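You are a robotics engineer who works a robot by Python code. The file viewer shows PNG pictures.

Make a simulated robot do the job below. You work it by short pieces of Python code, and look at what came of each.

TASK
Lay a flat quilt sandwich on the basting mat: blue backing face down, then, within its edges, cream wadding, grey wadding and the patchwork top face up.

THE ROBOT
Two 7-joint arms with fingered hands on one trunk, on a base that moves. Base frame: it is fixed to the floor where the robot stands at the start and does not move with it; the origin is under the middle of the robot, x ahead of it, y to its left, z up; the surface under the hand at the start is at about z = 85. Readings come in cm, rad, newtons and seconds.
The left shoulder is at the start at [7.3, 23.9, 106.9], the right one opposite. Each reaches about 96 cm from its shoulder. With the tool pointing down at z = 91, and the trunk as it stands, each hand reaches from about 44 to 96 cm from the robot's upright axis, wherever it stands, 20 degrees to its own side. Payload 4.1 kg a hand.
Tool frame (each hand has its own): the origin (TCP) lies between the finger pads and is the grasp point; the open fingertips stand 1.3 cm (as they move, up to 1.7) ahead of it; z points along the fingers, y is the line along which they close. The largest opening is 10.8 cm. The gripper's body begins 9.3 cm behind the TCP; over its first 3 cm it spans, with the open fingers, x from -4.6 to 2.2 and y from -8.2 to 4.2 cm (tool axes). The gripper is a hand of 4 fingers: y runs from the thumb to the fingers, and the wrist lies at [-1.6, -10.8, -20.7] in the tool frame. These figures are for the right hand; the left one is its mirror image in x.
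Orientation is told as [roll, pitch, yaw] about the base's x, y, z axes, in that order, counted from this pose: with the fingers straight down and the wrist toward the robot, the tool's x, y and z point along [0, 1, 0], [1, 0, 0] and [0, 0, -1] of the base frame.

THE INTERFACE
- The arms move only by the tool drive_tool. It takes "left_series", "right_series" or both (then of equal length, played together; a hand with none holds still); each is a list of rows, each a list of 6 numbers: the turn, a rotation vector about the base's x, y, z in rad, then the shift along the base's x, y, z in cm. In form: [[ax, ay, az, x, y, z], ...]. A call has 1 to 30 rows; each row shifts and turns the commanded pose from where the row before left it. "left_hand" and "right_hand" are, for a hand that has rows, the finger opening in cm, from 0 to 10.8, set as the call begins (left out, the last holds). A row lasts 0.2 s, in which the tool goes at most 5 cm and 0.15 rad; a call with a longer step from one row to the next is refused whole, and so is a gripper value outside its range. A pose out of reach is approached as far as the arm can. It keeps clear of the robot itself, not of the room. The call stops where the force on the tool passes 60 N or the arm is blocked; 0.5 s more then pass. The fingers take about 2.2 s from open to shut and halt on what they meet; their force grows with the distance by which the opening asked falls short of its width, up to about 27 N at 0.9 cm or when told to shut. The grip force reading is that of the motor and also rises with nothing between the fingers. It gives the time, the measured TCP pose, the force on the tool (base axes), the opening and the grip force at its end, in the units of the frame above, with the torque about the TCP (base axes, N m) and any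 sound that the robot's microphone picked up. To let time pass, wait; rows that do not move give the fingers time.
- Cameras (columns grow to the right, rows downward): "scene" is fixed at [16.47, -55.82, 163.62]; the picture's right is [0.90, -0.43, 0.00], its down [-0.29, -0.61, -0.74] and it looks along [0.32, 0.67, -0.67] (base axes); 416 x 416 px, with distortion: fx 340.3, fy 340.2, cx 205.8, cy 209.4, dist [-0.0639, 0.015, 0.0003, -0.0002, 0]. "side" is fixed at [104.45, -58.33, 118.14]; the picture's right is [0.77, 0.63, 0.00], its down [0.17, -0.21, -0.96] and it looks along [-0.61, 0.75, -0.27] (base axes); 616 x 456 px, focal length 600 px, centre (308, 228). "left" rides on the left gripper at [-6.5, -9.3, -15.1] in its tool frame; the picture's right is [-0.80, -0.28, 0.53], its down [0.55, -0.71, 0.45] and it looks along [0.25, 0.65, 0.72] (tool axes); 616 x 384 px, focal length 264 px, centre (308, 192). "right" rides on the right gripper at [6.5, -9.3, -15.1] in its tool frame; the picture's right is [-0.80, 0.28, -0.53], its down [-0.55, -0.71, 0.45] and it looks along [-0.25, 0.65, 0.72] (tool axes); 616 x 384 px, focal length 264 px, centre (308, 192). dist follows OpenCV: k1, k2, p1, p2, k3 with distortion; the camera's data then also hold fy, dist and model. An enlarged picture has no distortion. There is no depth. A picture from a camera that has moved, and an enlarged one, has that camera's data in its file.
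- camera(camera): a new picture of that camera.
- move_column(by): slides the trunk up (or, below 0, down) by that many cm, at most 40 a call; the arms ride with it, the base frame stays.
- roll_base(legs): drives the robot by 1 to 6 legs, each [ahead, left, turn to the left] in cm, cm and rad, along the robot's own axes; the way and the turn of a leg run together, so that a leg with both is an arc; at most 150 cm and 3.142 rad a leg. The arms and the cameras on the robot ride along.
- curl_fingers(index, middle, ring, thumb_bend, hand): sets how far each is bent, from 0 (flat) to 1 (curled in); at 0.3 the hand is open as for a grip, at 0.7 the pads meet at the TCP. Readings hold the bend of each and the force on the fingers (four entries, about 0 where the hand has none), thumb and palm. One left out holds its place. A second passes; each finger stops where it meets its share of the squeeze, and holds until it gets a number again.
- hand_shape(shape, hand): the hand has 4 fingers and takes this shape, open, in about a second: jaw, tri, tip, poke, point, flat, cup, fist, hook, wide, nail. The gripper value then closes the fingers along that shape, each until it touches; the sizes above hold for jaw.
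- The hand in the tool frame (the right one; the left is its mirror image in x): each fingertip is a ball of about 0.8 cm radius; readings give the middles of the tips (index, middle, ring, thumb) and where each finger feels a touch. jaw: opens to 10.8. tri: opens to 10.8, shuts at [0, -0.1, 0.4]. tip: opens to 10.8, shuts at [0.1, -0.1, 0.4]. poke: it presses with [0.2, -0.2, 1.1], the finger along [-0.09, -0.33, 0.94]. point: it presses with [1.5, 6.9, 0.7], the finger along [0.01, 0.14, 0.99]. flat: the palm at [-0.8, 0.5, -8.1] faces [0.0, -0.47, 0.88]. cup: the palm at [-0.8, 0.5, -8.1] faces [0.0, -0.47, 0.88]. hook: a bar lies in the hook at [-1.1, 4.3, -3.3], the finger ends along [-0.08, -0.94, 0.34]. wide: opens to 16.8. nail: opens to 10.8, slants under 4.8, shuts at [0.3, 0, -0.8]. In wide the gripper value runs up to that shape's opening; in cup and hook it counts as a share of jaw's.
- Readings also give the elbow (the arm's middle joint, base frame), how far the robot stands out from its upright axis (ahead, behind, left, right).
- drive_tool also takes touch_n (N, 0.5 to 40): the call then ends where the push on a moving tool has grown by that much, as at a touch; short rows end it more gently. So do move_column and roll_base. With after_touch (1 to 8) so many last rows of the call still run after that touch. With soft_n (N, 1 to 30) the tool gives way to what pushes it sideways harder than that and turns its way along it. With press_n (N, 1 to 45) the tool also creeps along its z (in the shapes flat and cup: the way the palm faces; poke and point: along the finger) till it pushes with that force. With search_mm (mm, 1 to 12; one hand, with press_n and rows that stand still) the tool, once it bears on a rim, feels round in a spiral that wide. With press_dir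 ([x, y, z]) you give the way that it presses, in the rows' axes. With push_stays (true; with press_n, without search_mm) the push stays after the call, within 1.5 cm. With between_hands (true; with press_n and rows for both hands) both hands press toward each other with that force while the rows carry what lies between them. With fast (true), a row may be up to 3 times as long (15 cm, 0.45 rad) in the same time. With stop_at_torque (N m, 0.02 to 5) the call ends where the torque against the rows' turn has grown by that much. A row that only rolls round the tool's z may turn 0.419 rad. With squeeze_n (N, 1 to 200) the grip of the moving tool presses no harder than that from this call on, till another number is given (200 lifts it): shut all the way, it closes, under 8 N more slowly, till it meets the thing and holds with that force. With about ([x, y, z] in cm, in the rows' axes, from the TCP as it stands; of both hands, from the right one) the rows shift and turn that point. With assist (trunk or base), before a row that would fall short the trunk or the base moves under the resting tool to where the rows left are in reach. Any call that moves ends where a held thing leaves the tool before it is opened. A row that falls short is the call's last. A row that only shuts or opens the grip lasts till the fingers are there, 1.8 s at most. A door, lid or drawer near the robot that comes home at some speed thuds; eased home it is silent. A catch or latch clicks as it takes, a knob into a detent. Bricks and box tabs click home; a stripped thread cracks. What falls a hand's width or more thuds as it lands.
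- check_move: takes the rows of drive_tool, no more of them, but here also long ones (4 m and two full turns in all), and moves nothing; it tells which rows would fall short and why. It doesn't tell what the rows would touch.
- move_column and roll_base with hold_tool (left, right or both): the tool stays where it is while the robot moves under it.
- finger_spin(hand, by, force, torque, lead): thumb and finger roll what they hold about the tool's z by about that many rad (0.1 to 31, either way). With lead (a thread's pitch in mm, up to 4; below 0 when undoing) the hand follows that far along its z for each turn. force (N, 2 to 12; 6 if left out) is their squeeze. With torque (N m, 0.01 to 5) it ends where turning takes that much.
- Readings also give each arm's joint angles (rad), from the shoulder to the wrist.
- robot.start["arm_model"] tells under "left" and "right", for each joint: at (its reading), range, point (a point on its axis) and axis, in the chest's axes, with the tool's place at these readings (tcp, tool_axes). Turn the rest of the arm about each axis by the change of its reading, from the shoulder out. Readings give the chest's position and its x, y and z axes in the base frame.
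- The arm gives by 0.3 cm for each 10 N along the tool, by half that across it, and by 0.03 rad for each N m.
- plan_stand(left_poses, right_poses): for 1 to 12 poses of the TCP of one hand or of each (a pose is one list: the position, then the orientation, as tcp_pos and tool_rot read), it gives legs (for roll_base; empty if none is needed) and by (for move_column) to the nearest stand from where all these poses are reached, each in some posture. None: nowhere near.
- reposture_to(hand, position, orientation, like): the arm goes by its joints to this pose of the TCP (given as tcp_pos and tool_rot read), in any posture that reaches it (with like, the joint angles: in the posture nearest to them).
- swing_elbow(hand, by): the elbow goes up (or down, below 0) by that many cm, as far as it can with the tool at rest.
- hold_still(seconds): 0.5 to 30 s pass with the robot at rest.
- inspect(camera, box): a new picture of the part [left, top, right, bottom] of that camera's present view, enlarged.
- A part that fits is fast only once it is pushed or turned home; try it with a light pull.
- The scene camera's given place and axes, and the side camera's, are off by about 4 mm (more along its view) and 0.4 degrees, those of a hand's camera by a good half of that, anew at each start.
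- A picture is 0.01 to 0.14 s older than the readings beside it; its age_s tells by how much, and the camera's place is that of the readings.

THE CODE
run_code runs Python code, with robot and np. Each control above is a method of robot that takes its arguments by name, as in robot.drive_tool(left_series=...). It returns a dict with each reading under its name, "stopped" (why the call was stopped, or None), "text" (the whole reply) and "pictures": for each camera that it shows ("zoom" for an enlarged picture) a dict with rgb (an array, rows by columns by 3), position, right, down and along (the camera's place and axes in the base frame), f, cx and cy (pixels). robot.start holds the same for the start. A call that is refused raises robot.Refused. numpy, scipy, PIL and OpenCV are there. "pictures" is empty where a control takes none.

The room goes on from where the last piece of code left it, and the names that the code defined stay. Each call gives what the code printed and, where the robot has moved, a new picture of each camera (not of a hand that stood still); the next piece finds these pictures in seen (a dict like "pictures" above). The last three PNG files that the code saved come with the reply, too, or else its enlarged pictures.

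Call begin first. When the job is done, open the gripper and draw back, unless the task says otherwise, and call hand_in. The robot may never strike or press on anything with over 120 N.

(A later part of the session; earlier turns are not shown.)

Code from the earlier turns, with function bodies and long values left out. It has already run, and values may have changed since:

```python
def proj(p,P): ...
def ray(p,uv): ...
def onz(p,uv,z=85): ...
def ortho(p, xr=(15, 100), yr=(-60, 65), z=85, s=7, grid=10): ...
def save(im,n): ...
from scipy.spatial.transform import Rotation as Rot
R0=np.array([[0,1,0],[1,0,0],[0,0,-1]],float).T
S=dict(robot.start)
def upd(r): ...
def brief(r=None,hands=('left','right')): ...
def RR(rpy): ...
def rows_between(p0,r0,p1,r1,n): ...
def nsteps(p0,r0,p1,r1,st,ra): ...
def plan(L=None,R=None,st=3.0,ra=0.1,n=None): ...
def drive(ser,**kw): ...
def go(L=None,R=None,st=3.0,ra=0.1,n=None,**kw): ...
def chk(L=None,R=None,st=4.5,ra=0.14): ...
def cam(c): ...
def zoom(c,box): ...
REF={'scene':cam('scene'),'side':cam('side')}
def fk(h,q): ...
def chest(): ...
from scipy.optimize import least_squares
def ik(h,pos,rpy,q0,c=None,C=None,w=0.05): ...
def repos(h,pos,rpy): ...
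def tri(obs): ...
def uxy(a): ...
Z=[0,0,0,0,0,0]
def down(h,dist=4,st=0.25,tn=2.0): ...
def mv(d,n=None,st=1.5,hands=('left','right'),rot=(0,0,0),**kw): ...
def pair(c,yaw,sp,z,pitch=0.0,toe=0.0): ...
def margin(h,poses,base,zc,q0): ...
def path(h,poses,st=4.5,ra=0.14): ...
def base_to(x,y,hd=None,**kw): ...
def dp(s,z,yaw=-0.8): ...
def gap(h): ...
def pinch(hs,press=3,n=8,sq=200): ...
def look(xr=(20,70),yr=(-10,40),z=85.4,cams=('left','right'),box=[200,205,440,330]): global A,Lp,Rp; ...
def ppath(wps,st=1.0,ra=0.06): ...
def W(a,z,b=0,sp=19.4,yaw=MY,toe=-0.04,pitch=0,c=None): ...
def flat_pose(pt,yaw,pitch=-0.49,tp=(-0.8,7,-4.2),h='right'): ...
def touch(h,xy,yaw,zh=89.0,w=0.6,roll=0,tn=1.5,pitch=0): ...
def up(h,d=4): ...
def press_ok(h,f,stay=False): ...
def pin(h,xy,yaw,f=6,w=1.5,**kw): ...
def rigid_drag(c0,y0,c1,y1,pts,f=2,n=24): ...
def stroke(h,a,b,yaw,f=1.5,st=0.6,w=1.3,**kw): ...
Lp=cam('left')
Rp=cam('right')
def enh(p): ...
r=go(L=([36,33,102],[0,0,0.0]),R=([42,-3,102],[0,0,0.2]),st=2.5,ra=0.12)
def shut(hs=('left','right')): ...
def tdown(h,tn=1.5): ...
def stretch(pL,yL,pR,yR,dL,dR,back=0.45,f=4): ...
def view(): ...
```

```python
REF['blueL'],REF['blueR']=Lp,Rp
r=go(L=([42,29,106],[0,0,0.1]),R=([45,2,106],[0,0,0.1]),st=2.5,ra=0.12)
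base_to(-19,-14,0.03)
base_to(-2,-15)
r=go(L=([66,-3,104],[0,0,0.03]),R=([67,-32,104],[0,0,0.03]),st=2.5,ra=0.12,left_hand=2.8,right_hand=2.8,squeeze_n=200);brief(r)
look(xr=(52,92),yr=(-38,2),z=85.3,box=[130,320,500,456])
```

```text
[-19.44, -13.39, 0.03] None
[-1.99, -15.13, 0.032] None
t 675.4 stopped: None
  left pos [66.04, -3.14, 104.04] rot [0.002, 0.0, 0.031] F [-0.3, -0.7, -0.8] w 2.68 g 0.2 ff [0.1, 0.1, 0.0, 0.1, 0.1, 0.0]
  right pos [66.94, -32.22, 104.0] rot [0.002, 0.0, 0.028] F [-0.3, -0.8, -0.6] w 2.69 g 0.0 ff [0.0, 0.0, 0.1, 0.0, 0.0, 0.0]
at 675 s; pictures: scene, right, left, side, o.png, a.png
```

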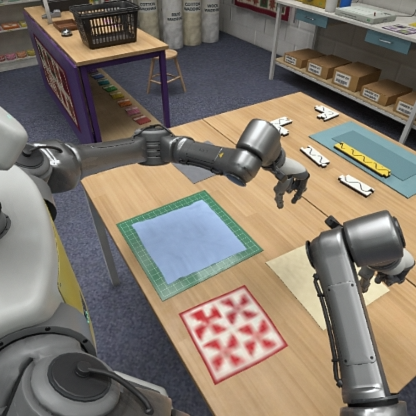

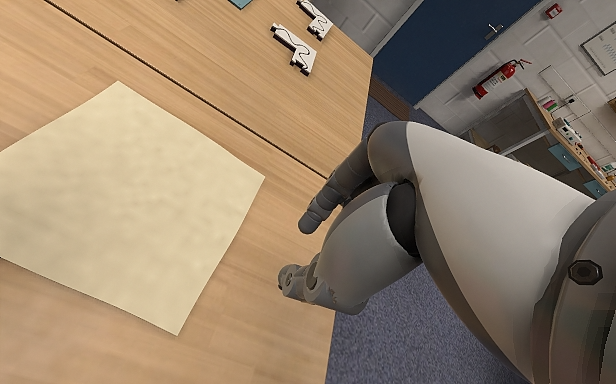

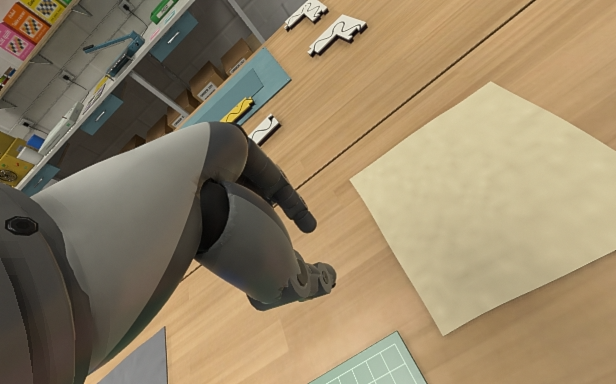

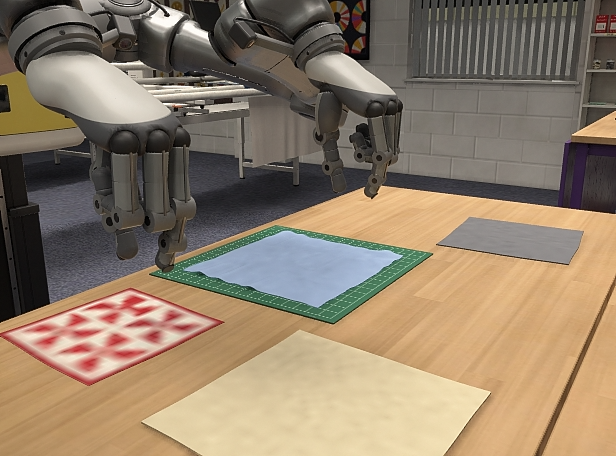

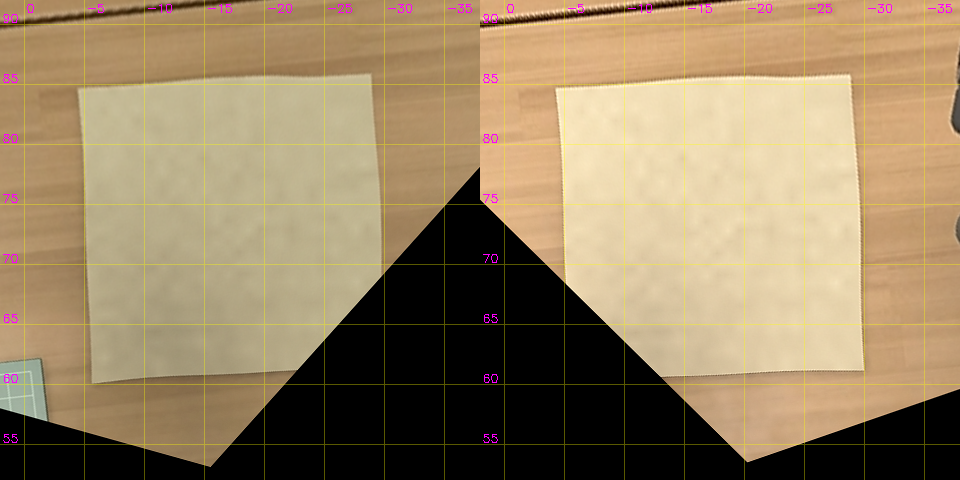

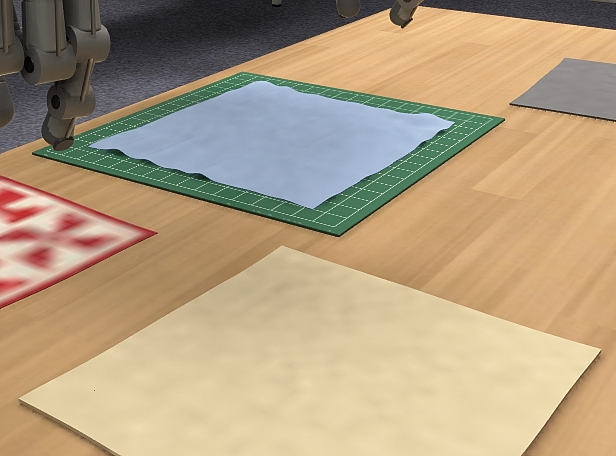

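```python
gL=[81.85,-7.3];gR=[82.8,-26.2];cy=0.046
chk(L=([*gL,86.5],[0,0,cy-0.06]),R=([*gR,86.5],[0,0,cy+0.06]))
r=go(L=([*gL,90],[0,0,cy-0.06]),R=([*gR,90],[0,0,cy+0.06]),st=2,left_hand=3.3,right_hand=3.3)
r=go(L=([*gL,88],[0,0,cy-0.06]),R=([*gR,88],[0,0,cy+0.06]),st=0.5);brief(r)
tdown('left');r=tdown('right');brief(r)
def tips(h):
    R=RR(S[h+'_tool_rot']).as_matrix()@R0
    return [np.array(S[h+'_tcp_pos'])+R@np.array(S[h+'_fingertips'][i]) for i in(0,3)]
print(tips('left'),tips('right'))
a=zoom('left',[230,160,390,320]);b=zoom('right',[226,160,386,320])
```

```text
every row is in reach
left fingertips at the last pose, as now bent (base frame): [[83.9, -7.3, 86.2], [81.4, -6.3, 91.7], [81.0, -4.5, 92.6], [79.6, -7.1, 86.3]]
right fingertips at the last pose, as now bent (base frame): [[85.0, -25.7, 86.0], [82.5, -26.9, 91.5], [82.3, -28.7, 92.4], [80.6, -26.3, 86.1]]
t 680.2 stopped: None
  left pos [81.85, -7.34, 87.79] rot [-0.004, 0.001, -0.016] F [-0.2, 0.6, -0.2] w 3.2 g 0.0 ff [0.0, 0.0, 0.0, 0.1, 0.0, 0.0]
  right pos [82.96, -26.12, 87.83] rot [0.006, 0.007, 0.106] F [-0.5, 0.1, 0.4] w 3.13 g 0.1 ff [0.0, 0.0, 0.0, 0.0, 0.0, 0.0]
t 684.1 stopped: stopped in row 7 (right hand): the force on the tool changed by as much as was asked; the commanded pose now lies on the row's line, as far along as the tool got
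  left pos [81.94, -7.27, 86.61] rot [-0.002, 0.001, -0.016] F [0.5, 0.1, 0.6] w 2.87 g 1.0 ff [0.0, 0.0, 0.0, 0.1, 0.0, 0.0]
  right pos [82.76, -25.95, 86.51] rot [0.006, 0.007, 0.106] F [-0.3, 0.2, 1.4] w 3.25 g 0.1 ff [0.0, 0.0, 0.0, 0.0, 0.0, 0.1]
[array([83.97, -7.31, 86.18]), array([79.85, -7.12, 86.3 ])] [array([ 85.11, -25.72,  86.11]), array([ 80.32, -26.38,  86.23])]
at 684 s; pictures: scene, right, left, side, 465_zoom.png, 466_zoom.png
```

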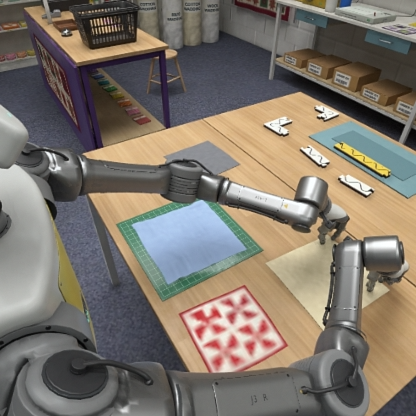

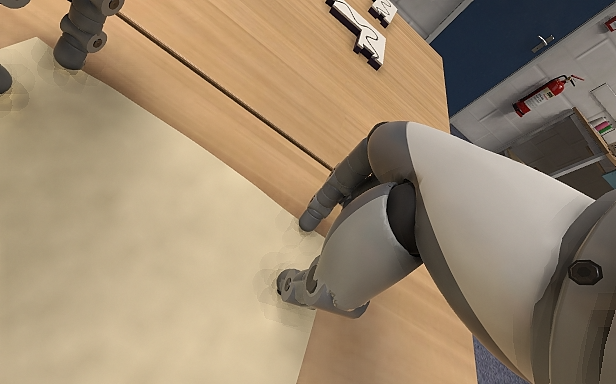

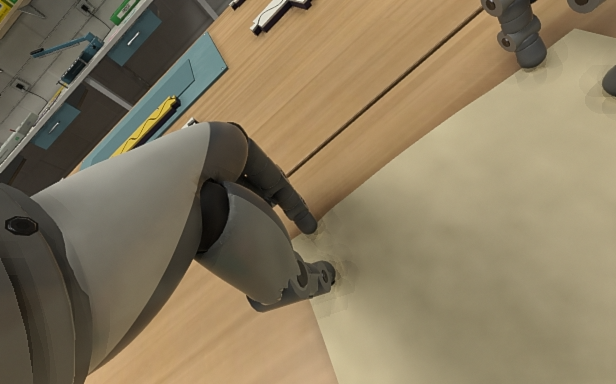

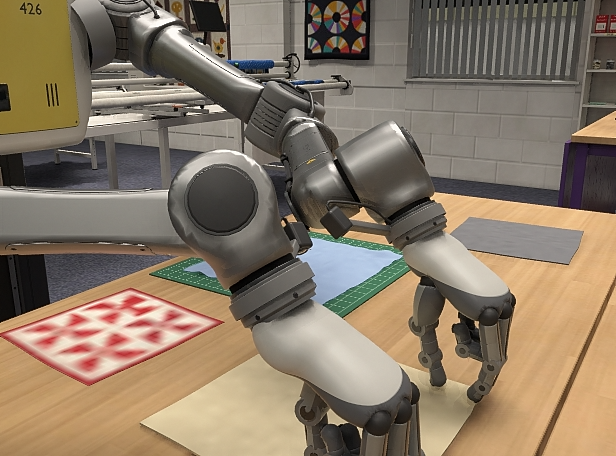

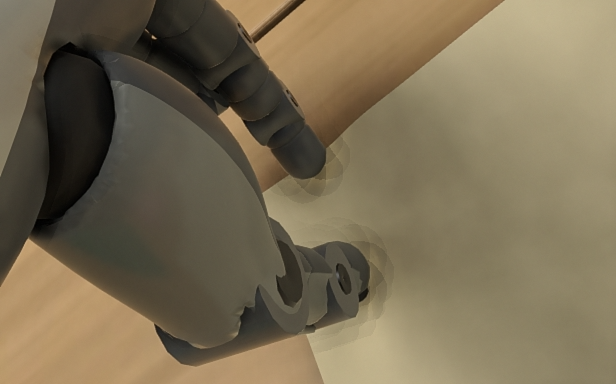

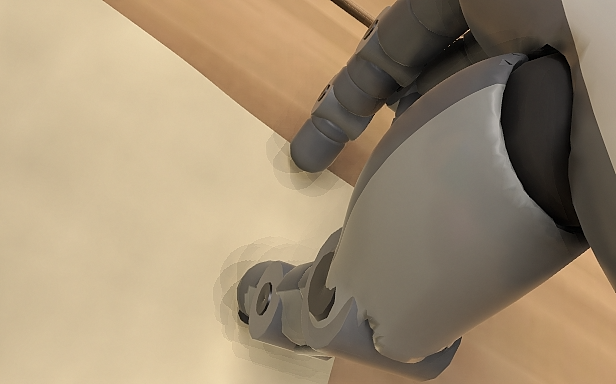

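```python
pinch(('left','right'),press=3.5,sq=15)
r=mv([-0.5,0,5],st=0.7);brief(r);print(gap('left'),gap('right'))
a=zoom('left',[230,160,390,320]);b=zoom('right',[226,160,386,320])
```

```text
t 685.4 stopped: None
  left pos [81.99, -7.31, 86.34] rot [-0.002, -0.001, -0.016] F [-0.6, 1.5, 4.4] w 2.97 g 0.7 ff [0.1, 0.0, 0.1, 0.1, 0.0, 0.0]
  right pos [82.86, -26.04, 86.39] rot [0.006, 0.007, 0.106] F [-0.8, -0.2, 0.8] w 3.24 g 4.2 ff [0.1, 0.0, 0.1, 0.0, 0.0, 0.0]
t 688.4 stopped: None
  left pos [81.91, -7.4, 86.44] rot [-0.004, -0.001, -0.016] F [1.2, -0.9, 3.7] w 0.75 g 15.5 ff [0.0, 0.0, 0.1, 0.0, 0.1, 0.0]
  right pos [82.86, -26.09, 86.36] rot [0.004, 0.005, 0.107] F [-1.0, -0.4, 2.8] w 1.18 g 15.4 ff [0.0, 0.0, 0.0, 0.1, 0.1, 0.0]
left gap 1.63 [-0.17, 0.69, 0.29] [-0.08, -0.93, 0.11]
right gap 1.83 [0.35, 0.8, 0.37] [0.17, -1.01, 0.16]
t 690.6 stopped: None
  left pos [81.43, -7.31, 91.46] rot [-0.004, 0.001, -0.016] F [-0.2, 0.9, -0.5] w 0.43 g 14.9 ff [0.0, 0.0, 0.1, 0.0, 0.1, 0.0]
  right pos [82.34, -26.06, 91.22] rot [0.005, 0.006, 0.103] F [-0.5, 0.5, 0.2] w 1.18 g 14.9 ff [0.0, 0.1, 0.1, 0.0, 0.0, 0.0]
1.43 1.85
at 691 s; pictures: scene, right, left, side, 471_zoom.png, 472_zoom.png
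```

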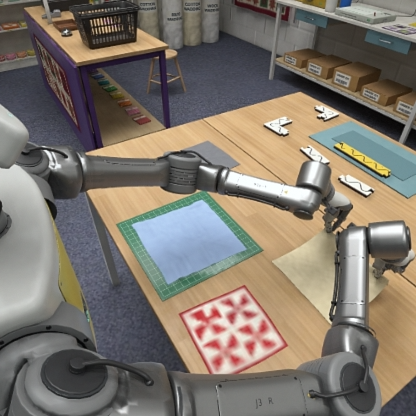

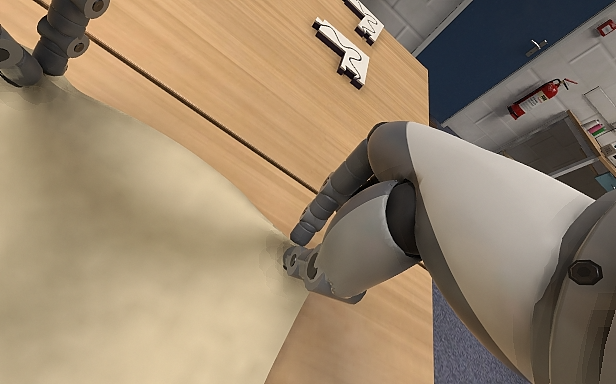

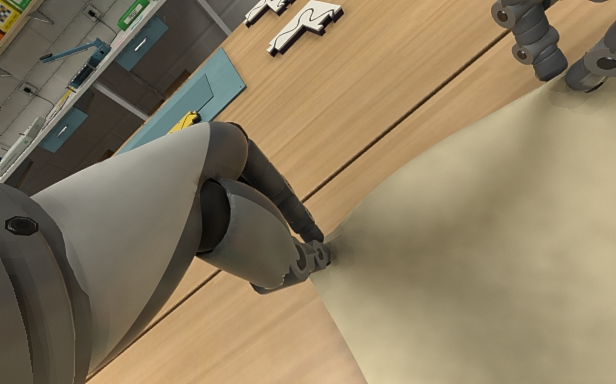

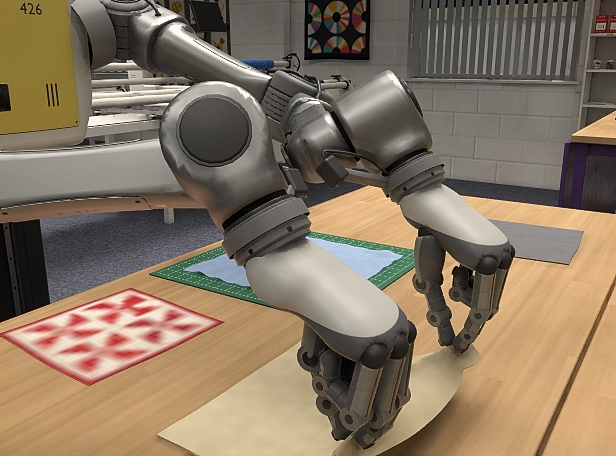

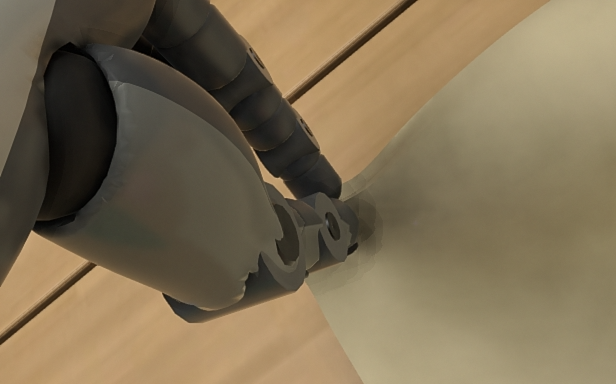

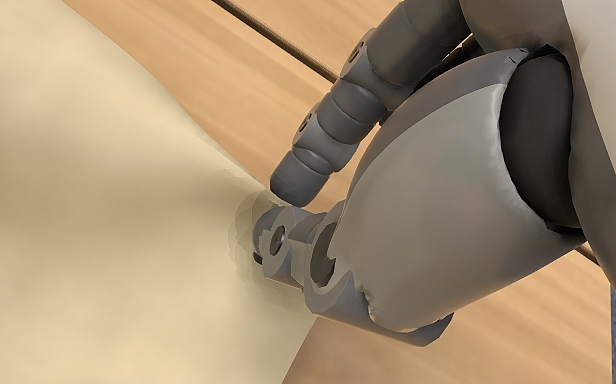

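```python
a=zoom('side',[410,310,500,390])
CC=np.array([72.9,-17.25]);SP=18.7
def WW(c,yaw,a,z,b=0,sp=None,toe=-0.06,pitch=0): return W(a,z,b=b,sp=sp or SP,yaw=yaw,toe=toe,pitch=pitch,c=np.array(c,float))
for a_,z_ in((5,98),(-2,105),(-8,111.5)):
    r=drive(ppath([WW(CC,cy,a_,z_,b=0.1)],st=0.9));print(r['left_width'],r['right_width'],gap('left'),gap('right'),r['left_contact_force'],r['right_contact_force'])
    if min(gap('left'),gap('right'))<1.25: break
upd(robot.hold_still(seconds=1.5));brief()
b=zoom('side',[60,100,420,420])
```

```text
STOPPED stopped in row 4 (left hand): the held thing left the tool; the commanded pose is now the measured one
0.0 1.06 1.29 1.78 [-0.7, 0.1, -0.1] [-0.5, 0.7, -0.1]
0.0 0.92 1.13 1.86 [-0.1, 0.7, -1.1] [-0.3, -0.4, 0.0]
t 698.0 stopped: None
  left pos [70.2, -7.9, 105.04] rot [0.002, -0.003, -0.015] F [0.5, -0.2, 0.1] w 0.0 g 14.8 ff [0.1, 0.0, 0.1, 0.0, 0.1, 0.1]
  right pos [71.36, -26.84, 104.96] rot [0.0, -0.003, 0.108] F [0.2, 0.4, 0.0] w 0.78 g 15.4 ff [0.0, 0.0, 0.0, 0.0, 0.0, 0.0]
at 698 s; pictures: scene, right, left, side, 474_zoom.png, 478_zoom.png
```

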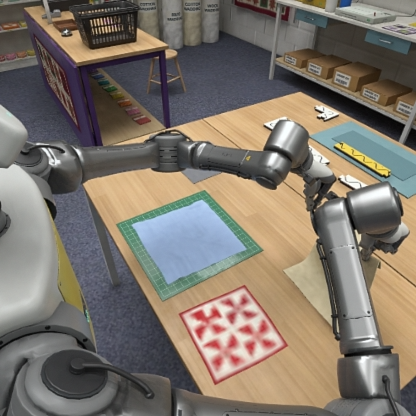

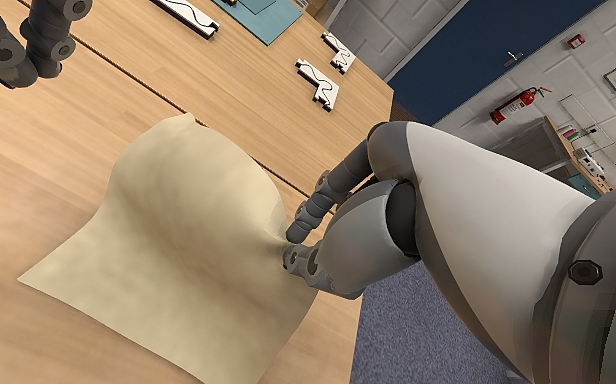

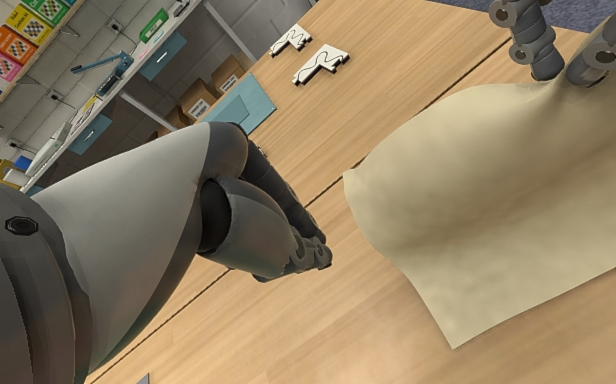

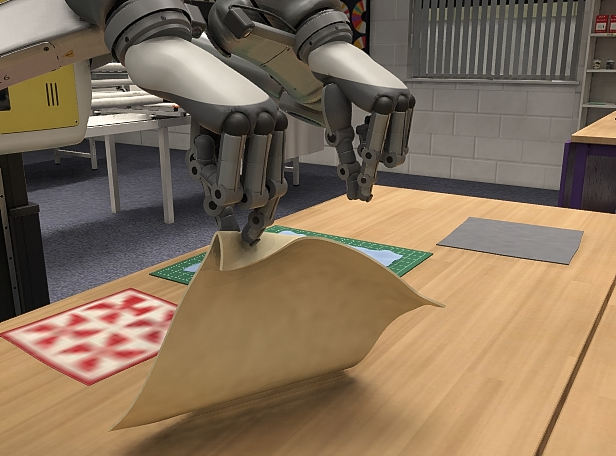

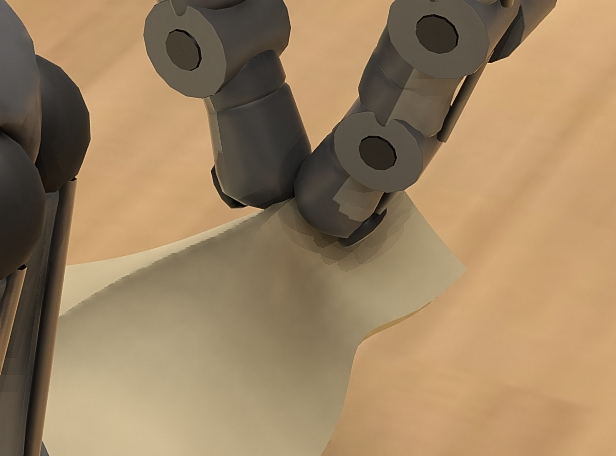

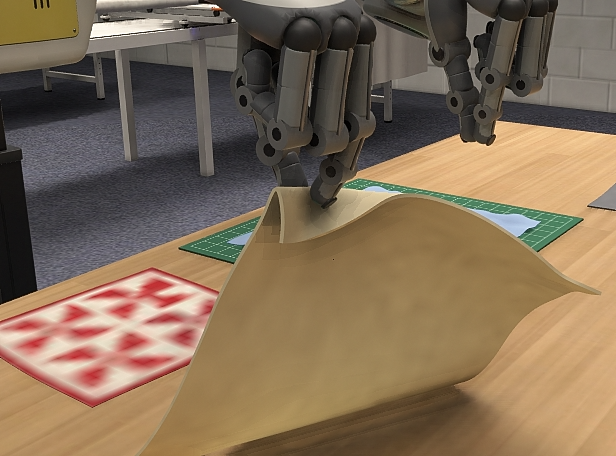

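```python
r=go(L=([68,0,106],[0,0,0.0]),st=2)
r=drive({'right_series':path('right',[([78,-26.5,98],[0,0,0.1]),([82.5,-26.2,91],[0,0,0.1]),([83,-26.2,86.9],[0,0,0.1])],st=0.9)});brief(r)
r=upd(robot.drive_tool(right_series=[Z]*6,right_hand=4.5,squeeze_n=200))
r=mv([0,0,5],hands=('right',),st=1)
r=go(L=([68,-3,103],[0,0,0.03]),R=([69,-32,103],[0,0,0.03]),st=2.5,ra=0.12,left_hand=5.2,right_hand=5.2);brief(r)
look(xr=(52,92),yr=(-38,2),z=85.3,box=[130,300,550,456])
```

```text
t 708.4 stopped: None
  left pos [68.1, 0.08, 106.02] rot [0.001, -0.008, 0.003] F [0.2, -0.3, -0.3] w 0.0 g 15.4 ff [0.0, 0.1, 0.1, 0.1, 0.0, 0.0]
  right pos [82.68, -25.98, 86.88] rot [0.001, 0.002, 0.097] F [0.5, 0.0, 1.0] w 0.78 g 14.8 ff [0.0, 0.0, 0.0, 0.0, 0.0, 0.0]
t 714.1 stopped: None
  left pos [67.98, -3.38, 103.0] rot [-0.003, 0.009, 0.03] F [0.1, 0.2, 0.0] w 5.02 g 0.0 ff [0.0, 0.1, 0.0, 0.1, 0.0, 0.1]
  right pos [69.01, -32.2, 102.99] rot [-0.002, -0.001, 0.035] F [-0.3, 1.1, 0.1] w 5.19 g 0.0 ff [0.1, 0.1, 0.0, 0.0, 0.0, 0.0]
at 714 s; pictures: scene, right, left, side, o.png, a.png
```

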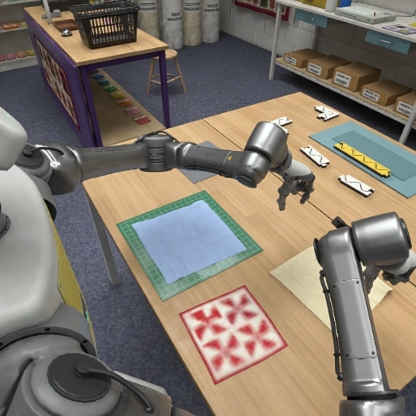

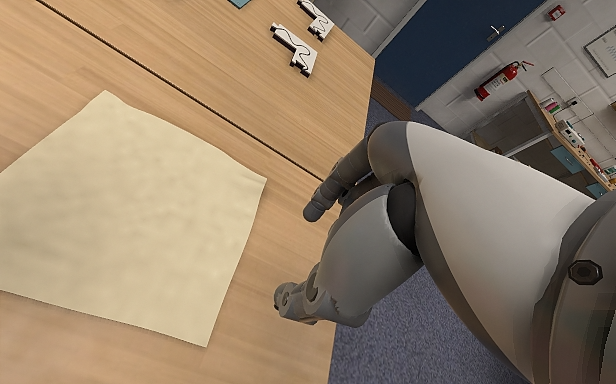

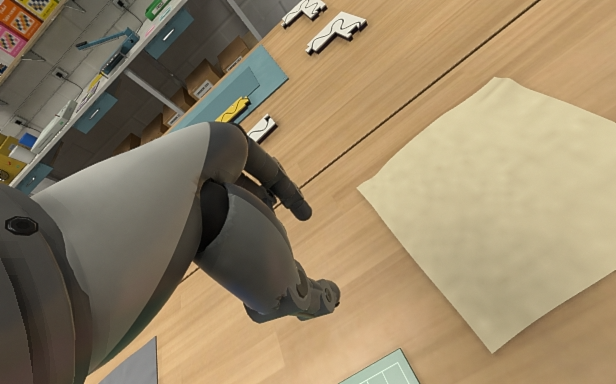

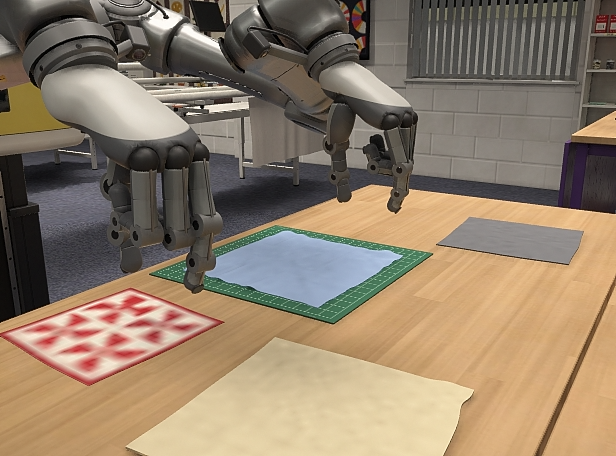

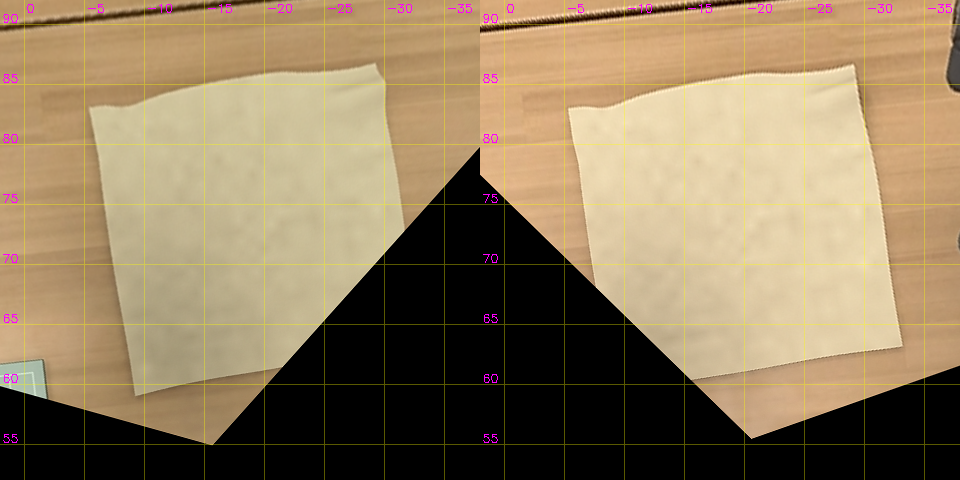

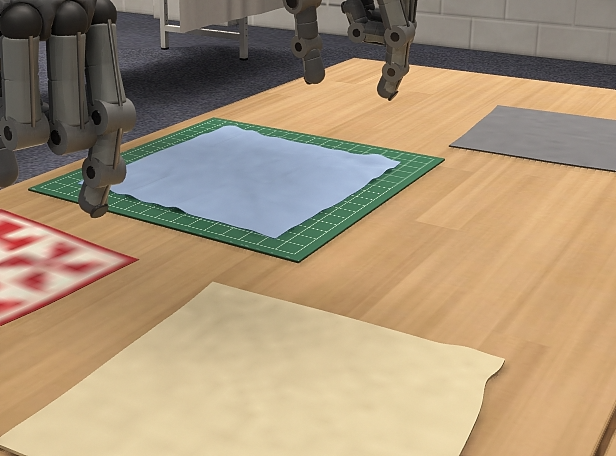

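```python
gL=[79.3,-9.0];gR=[82.2,-26.9];cy=0.16
r=go(L=([*gL,90],[0,0,cy-0.1]),R=([*gR,90],[0,0,cy+0.1]),st=2,left_hand=4.9,right_hand=4.9)
r=go(L=([*gL,88],[0,0,cy-0.1]),R=([*gR,88],[0,0,cy+0.1]),st=0.5);brief(r)
tdown('left');r=tdown('right');brief(r);print(tips('left'),tips('right'))
pinch(('left','right'),press=4,sq=15,n=10)
r=mv([-0.5,0,5],st=0.7);brief(r);print(gap('left'),gap('right'))
a=zoom('side',[390,310,490,390]);b=zoom('right',[226,160,386,320])
```

```text
t 718.4 stopped: None
  left pos [79.35, -8.9, 88.17] rot [-0.001, -0.002, 0.06] F [0.0, -0.4, 0.7] w 4.94 g 0.0 ff [0.0, 0.0, 0.1, 0.0, 0.1, 0.1]
  right pos [82.1, -26.87, 87.97] rot [0.0, 0.002, 0.255] F [-0.5, -0.1, 0.8] w 4.92 g 0.0 ff [0.1, 0.0, 0.1, 0.1, 0.0, 0.1]
t 722.7 stopped: stopped in row 8 (right hand): the force on the tool changed by as much as was asked; the commanded pose now lies on the row's line, as far along as the tool got
  left pos [79.44, -8.8, 86.47] rot [-0.001, -0.002, 0.06] F [-0.4, 0.8, 0.4] w 4.9 g 0.0 ff [0.0, 0.0, 0.0, 0.1, 0.0, 0.1]
  right pos [82.05, -26.98, 86.44] rot [0.0, 0.002, 0.255] F [-0.2, 0.0, 0.2] w 4.92 g 0.1 ff [0.0, 0.0, 0.0, 0.1, 0.0, 0.1]
[array([82.63, -8.58, 85.98]), array([76.13, -8.59, 86.18])] [array([ 85.07, -26.19,  86.1 ]), array([ 78.87, -28.13,  86.2 ])]
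t 723.8 stopped: None
  left pos [79.29, -8.72, 86.45] rot [0.001, -0.001, 0.061] F [-1.1, -0.3, 4.3] w 5.0 g 0.1 ff [0.0, 0.0, 0.1, 0.1, 0.0, 0.0]
  right pos [81.97, -26.95, 86.41] rot [0.0, 0.002, 0.255] F [0.5, 0.2, 3.9] w 4.92 g 0.1 ff [0.0, 0.1, 0.0, 0.0, 0.0, 0.1]
t 726.3 stopped: None
  left pos [79.48, -8.71, 86.44] rot [-0.001, -0.001, 0.058] F [0.4, -0.5, 4.9] w 0.02 g 15.1 ff [0.1, 0.0, 0.1, 0.0, 0.1, 0.0]
  right pos [82.02, -26.88, 86.45] rot [0.001, 0.002, 0.255] F [-0.9, 0.9, 3.0] w 0.02 g 14.9 ff [0.0, 0.0, 0.0, 0.0, 0.0, 0.0]
left gap 1.86 [-0.04, 0.64, 0.49] [-0.1, -1.22, 0.37]
right gap 1.86 [0.39, 0.5, 0.49] [0.01, -1.31, 0.34]
t 728.5 stopped: None
  left pos [79.12, -8.78, 91.35] rot [0.0, -0.001, 0.062] F [-0.5, -0.4, 0.5] w 0.02 g 15.2 ff [0.1, 0.1, 0.0, 0.1, 0.1, 0.0]
  right pos [81.59, -26.7, 91.42] rot [0.0, 0.0, 0.259] F [-0.2, 0.0, 0.3] w 0.0 g 14.8 ff [0.0, 0.0, 0.1, 0.0, 0.1, 0.0]
1.86 1.77
at 729 s; pictures: scene, right, left, side, 496_zoom.png, 497_zoom.png
```

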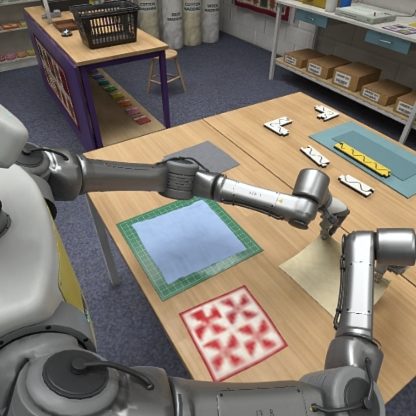

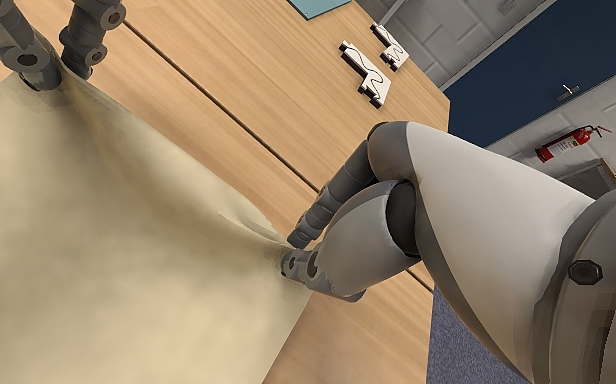

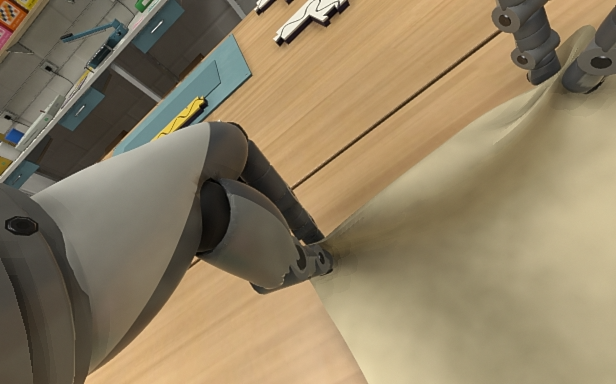

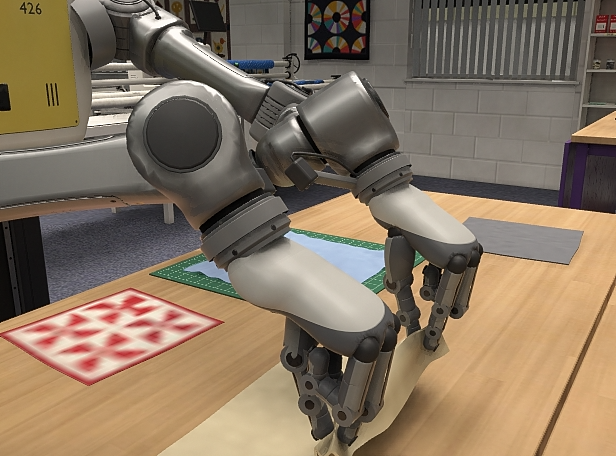

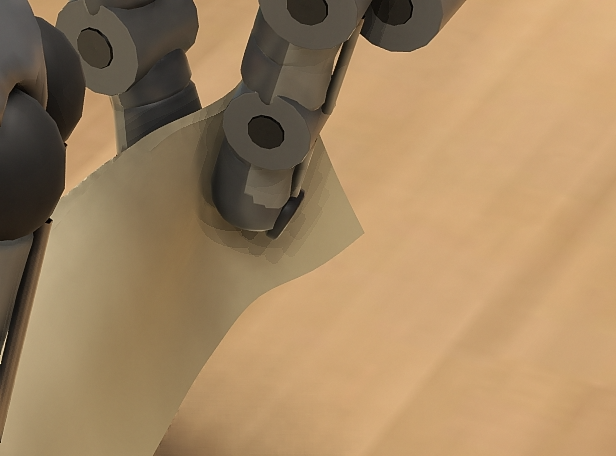

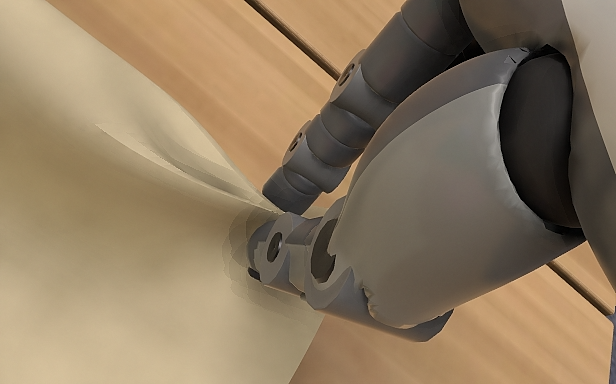

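```python
CC=np.array([72.9,-19.2]);SP=18.1
for a_,z_ in((5,97),(0,103),(-5,109.5)):
    r=drive(ppath([WW(CC,cy,a_,z_,b=0.1,toe=-0.1)],st=0.9));print(r['left_width'],r['right_width'],gap('left'),gap('right'),r['left_contact_force'],r['right_contact_force'])
    if min(gap('left'),gap('right'))<1.5 or r['stopped']: break
upd(robot.hold_still(seconds=1.5));brief()
b=zoom('side',[60,100,420,420])
```

```text
0.02 0.0 1.86 1.77 [-1.3, -1.1, 0.4] [-0.6, 2.1, -0.1]
0.02 0.0 1.86 1.77 [0.0, 0.0, 0.1] [0.6, 0.3, -0.6]
0.02 0.0 1.86 1.77 [-0.5, -0.8, 0.6] [-0.2, 1.0, 0.5]
t 737.0 stopped: None
  left pos [66.63, -10.93, 109.4] rot [0.0, -0.002, 0.058] F [-0.1, -0.6, 0.0] w 0.02 g 15.4 ff [0.0, 0.0, 0.0, 0.1, 0.0, 0.0]
  right pos [69.47, -28.9, 109.44] rot [-0.001, 0.0, 0.258] F [0.1, 0.1, -0.4] w 0.0 g 15.4 ff [0.0, 0.1, 0.1, 0.1, 0.0, 0.0]
at 737 s; pictures: scene, right, left, side, 503_zoom.png
```

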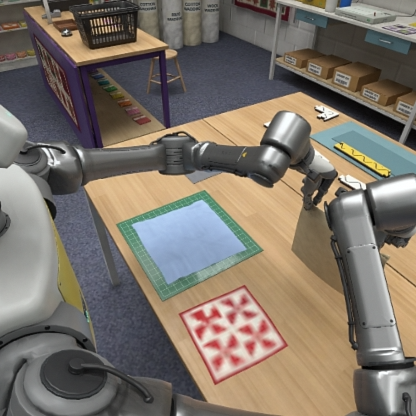

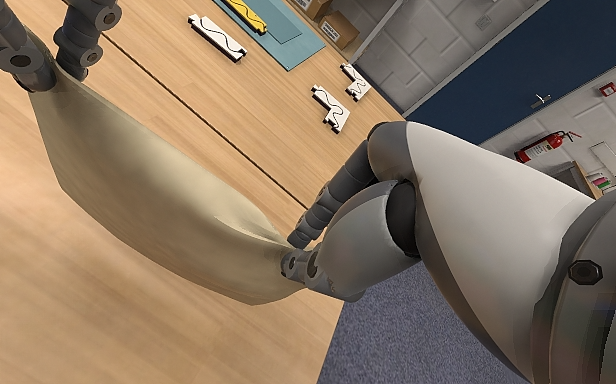

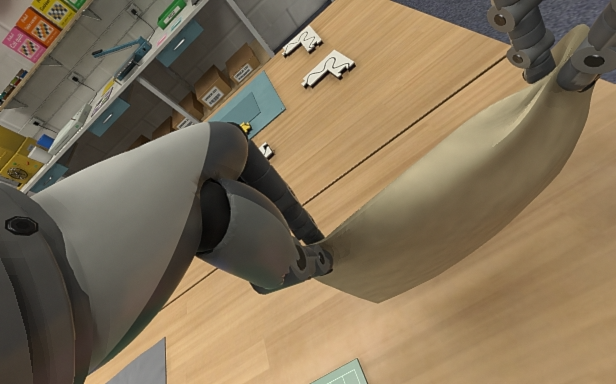

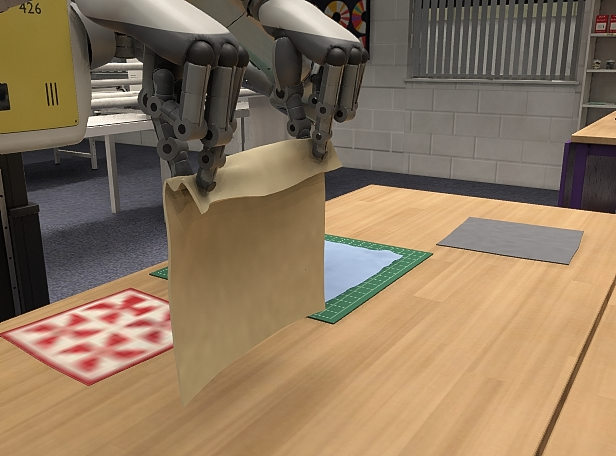

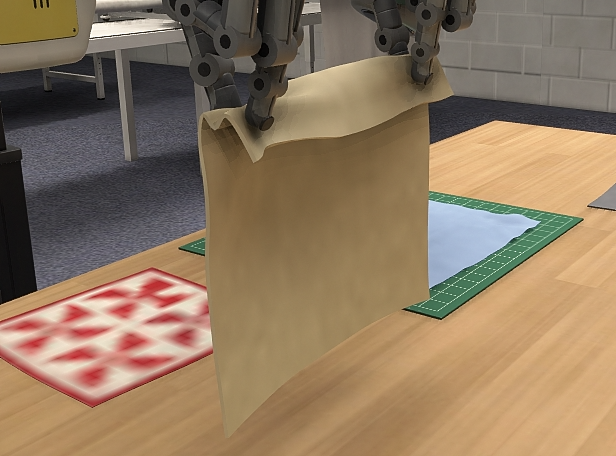

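```python
from scipy.optimize import minimize
def elastica(L,c,hs,n=30):
    ds=L/n;out=[];th=np.linspace(0,0.3,n)
    for h in hs:
        def zz(t): return h-np.cumsum(np.cos(t))*ds
        def E(t):
            z=zz(t);k=np.diff(np.r_[0,t]);w=np.ones(n);w[0]=2
            return 0.5*c**3*np.sum(w*k*k)/ds+np.sum(z+0.5*np.cos(t)*ds)*ds+300*np.sum(np.minimum(z,0)**2)
        th=minimize(E,th+0.02,method='BFGS').x
        out.append(np.sum(np.sin(th))*ds)
    return np.array(out)
hs=np.array([19.2,18.8,18,17,15,12,9,6,3,1.5])
for c in(2,3,4,5): print(c,elastica(19.5,c,hs))
r=mv([0,0,2.5],st=1)
base_to(-22,-15)
base_to(-24,7,0.08)
brief();print(gap('left'),gap('right'))
```

```text
2 [ 1.6   2.41  3.38  4.16  6.16  9.15 12.16  7.94 17.72 18.71]
3 [ 1.97  2.98  4.25  5.3   7.    9.99 12.93 15.66 17.85 18.72]
4 [ 2.27  3.46  4.97  6.25  7.92 10.75 13.52 15.95 17.9  18.72]
5 [ 2.51  3.83  5.53  7.    8.97 11.36 13.92 16.12 17.92 18.72]
[-22.13, -14.93, 0.034] None
[-24.19, 7.53, 0.084] None
t 743.3 stopped: None
  left pos [43.98, 14.85, 111.97] rot [-0.001, 0.005, 0.107] F [-1.1, -0.6, 0.2] w 0.02 g 14.7 ff [0.1, 0.0, 0.0, 0.0, 0.1, 0.1]
  right pos [47.71, -2.96, 111.99] rot [0.0, -0.001, 0.302] F [0.5, 1.6, -0.3] w 0.0 g 15.2 ff [0.0, 0.0, 0.0, 0.0, 0.1, 0.1]
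1.79 1.77
at 743 s; pictures: scene, right, left, side
```

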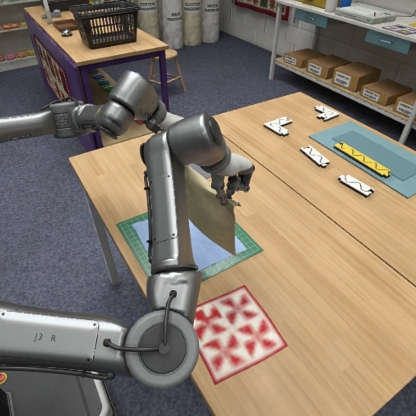

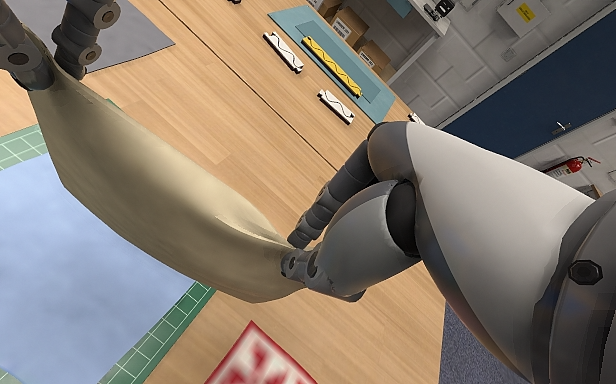

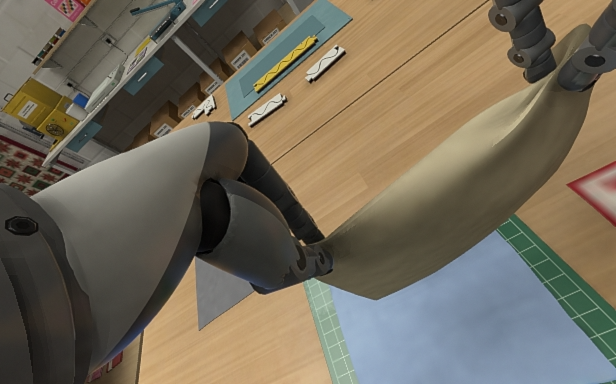

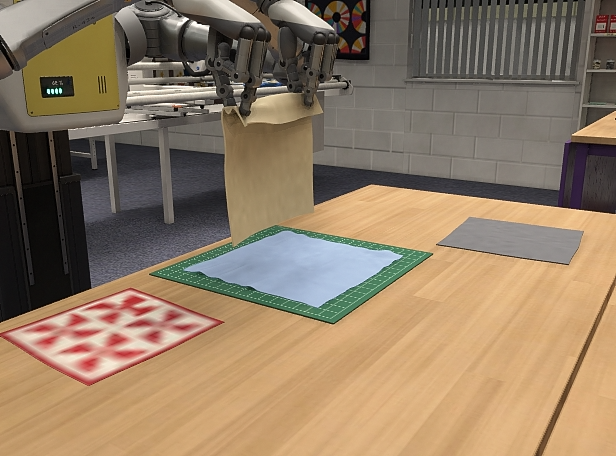

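```python
BC=np.array([43.35,13.15]);BY=0.077
wps=[WW(BC,BY,-12,107.5,toe=-0.1),WW(BC,BY,-2,98,toe=-0.1),WW(BC,BY,6,87,toe=-0.1)]
print(robot.check_move(**ppath(wps,st=4.5))['text'])
r=drive(ppath([WW(BC,BY,-12,109,toe=-0.1)],st=1.0));r=drive(ppath(wps[:1],st=0.5));upd(robot.hold_still(seconds=2));brief()
A=zoom('side',[160,200,320,320]);Lp=cam('left');Rp=cam('right');B=zoom('scene',[105,160,275,330])
save(np.hstack([ortho(p,(20,60),(-8,34),z=85.5,s=14,grid=5) for p in (Lp,Rp)]),'o.png');save(A['rgb'],'a.png');save(B['rgb'],'b.png')
```

```text
every row is in reach
left fingertips at the last pose, as now bent (base frame): [[49.3, 22.4, 86.5], [48.5, 23.5, 93.3], [48.2, 25.3, 94.1], [47.5, 22.7, 86.6]]
right fingertips at the last pose, as now bent (base frame): [[50.4, 4.9, 86.6], [49.9, 3.5, 93.4], [50.0, 1.8, 94.2], [48.7, 4.3, 86.8]]
t 751.0 stopped: None
  left pos [30.79, 21.4, 107.52] rot [0.004, 0.0, -0.028] F [-0.2, -0.9, 0.1] w 0.02 g 15.0 ff [0.1, 0.0, 0.0, 0.0, 0.1, 0.0]
  right pos [32.0, 3.11, 107.47] rot [-0.004, 0.004, 0.177] F [-0.1, 0.6, -0.9] w 0.0 g 15.2 ff [0.1, 0.1, 0.0, 0.0, 0.0, 0.0]
at 751 s; pictures: scene, right, left, side, o.png, a.png, b.png
```

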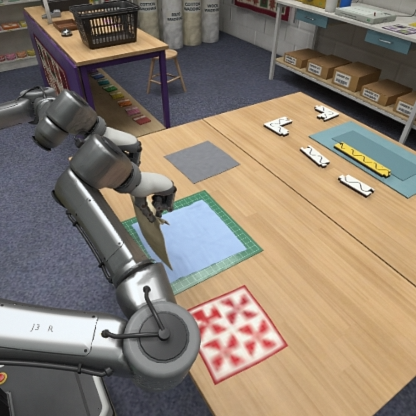

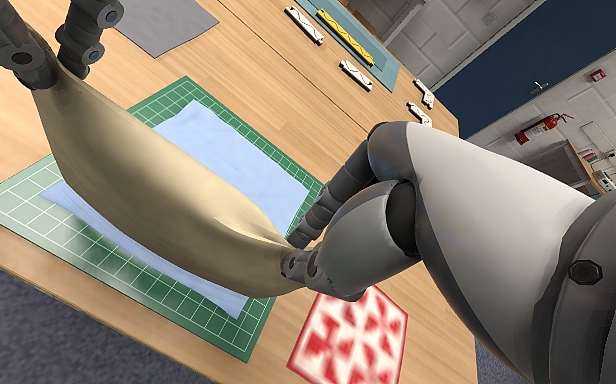

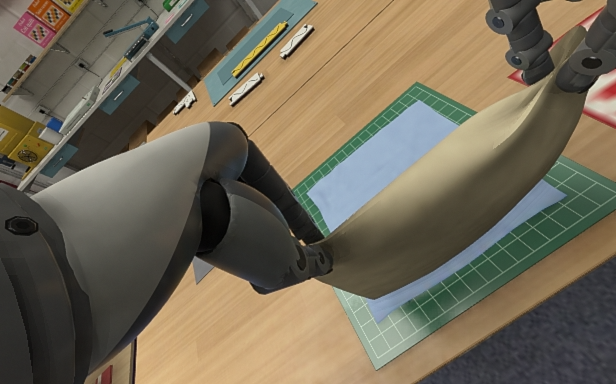

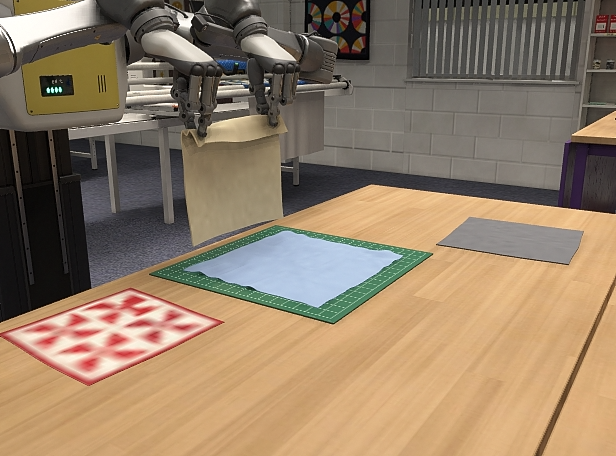

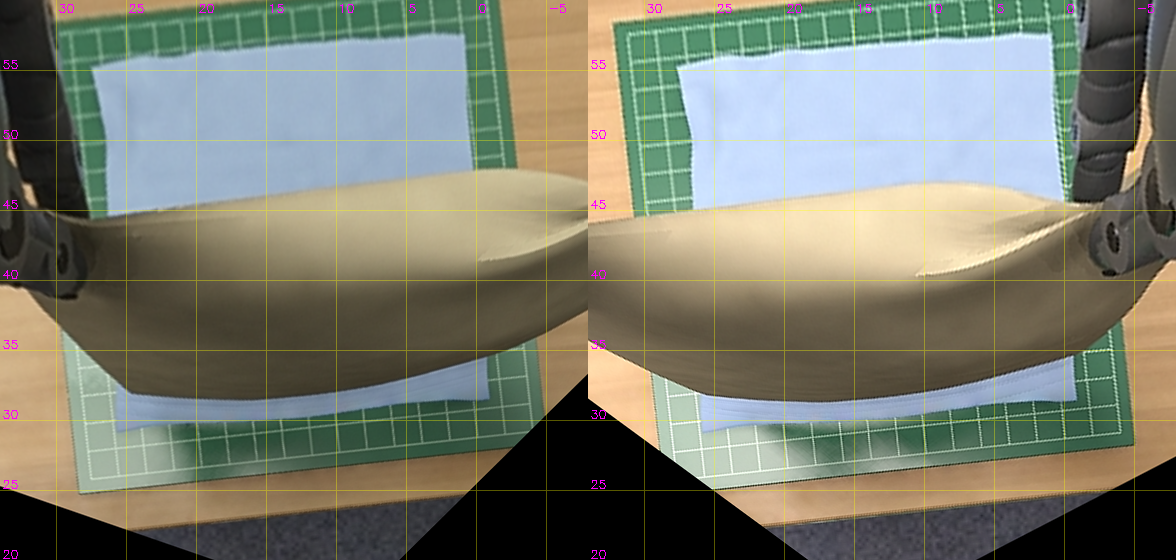

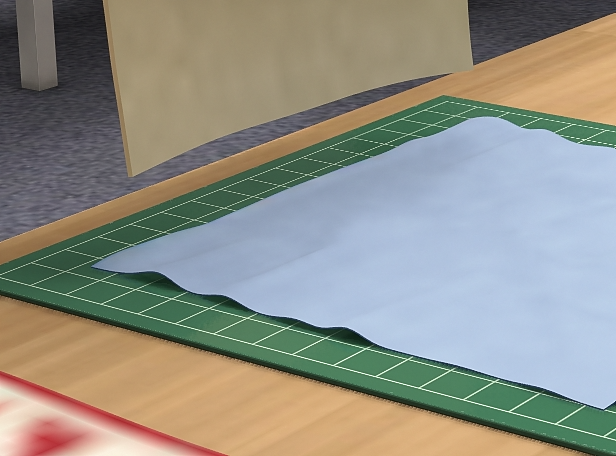

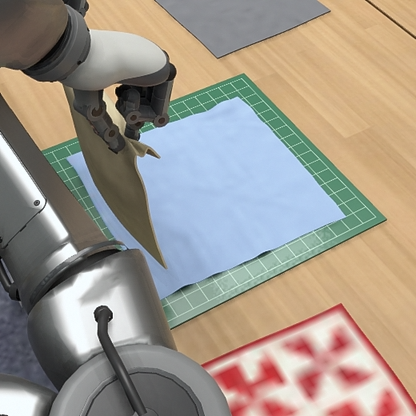

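```python
zs=zoom('side',[140,210,440,330])
def refine(p,uv,P):
    uv=np.array(uv,float);P=np.array(P,float)
    def mk(x):
        R=Rot.from_rotvec(x[:3]).as_matrix();q=dict(p)
        for k in('right','down','along'): q[k]=R@p[k]
        q['position']=p['position']+x[3:];return q
    s=least_squares(lambda x:np.r_[(proj(mk(x),P)[0]-uv).ravel()/1.0,x[:3]/0.007,x[3:]/0.4],np.zeros(6));print(s.x,s.fun[:uv.size])
    return s.x
def corr(p,x):
    R=Rot.from_rotvec(x[:3]).as_matrix();q=dict(p)
    for k in('right','down','along'): q[k]=R@p[k]
    q['position']=p['position']+x[3:];return q
M3=np.c_[np.array([[58.3,32.2],[61.7,-1.5],[28.1,-4.9],[24.7,28.7]]),[85.3]*4]
XS=refine(zs,[(601,194),(398,336),(19,236),(278,136)],M3)
XC=refine(B,[(244,73),(387,219)],M3[:2])
A2,B2=corr(A,XS),corr(B,XC)
print(tri([(A2,(130,177)),(B2,(166,269))]),tri([(A2,(473,71)),(Lp,(374,298)),(Rp,(66,183))]))
```

```text
[-0.    0.   -0.01 -0.74 -0.27 -0.14] [ 0.5  -0.47 -1.3   0.25  0.63 -0.23  0.21  0.48]
[ 0.    0.   -0.    0.02  0.37 -0.13] [ 1.05  0.6  -0.98 -0.6 ]
(array([33.08,  0.03, 89.52]), [1.1603035304194536, 0.419359552260821]) (array([31.03, 23.86, 88.75]), [1.6852230899943, 1.3318041532527023, 2.0043781889991674])
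at 751 s; pictures: 518_zoom.png
```

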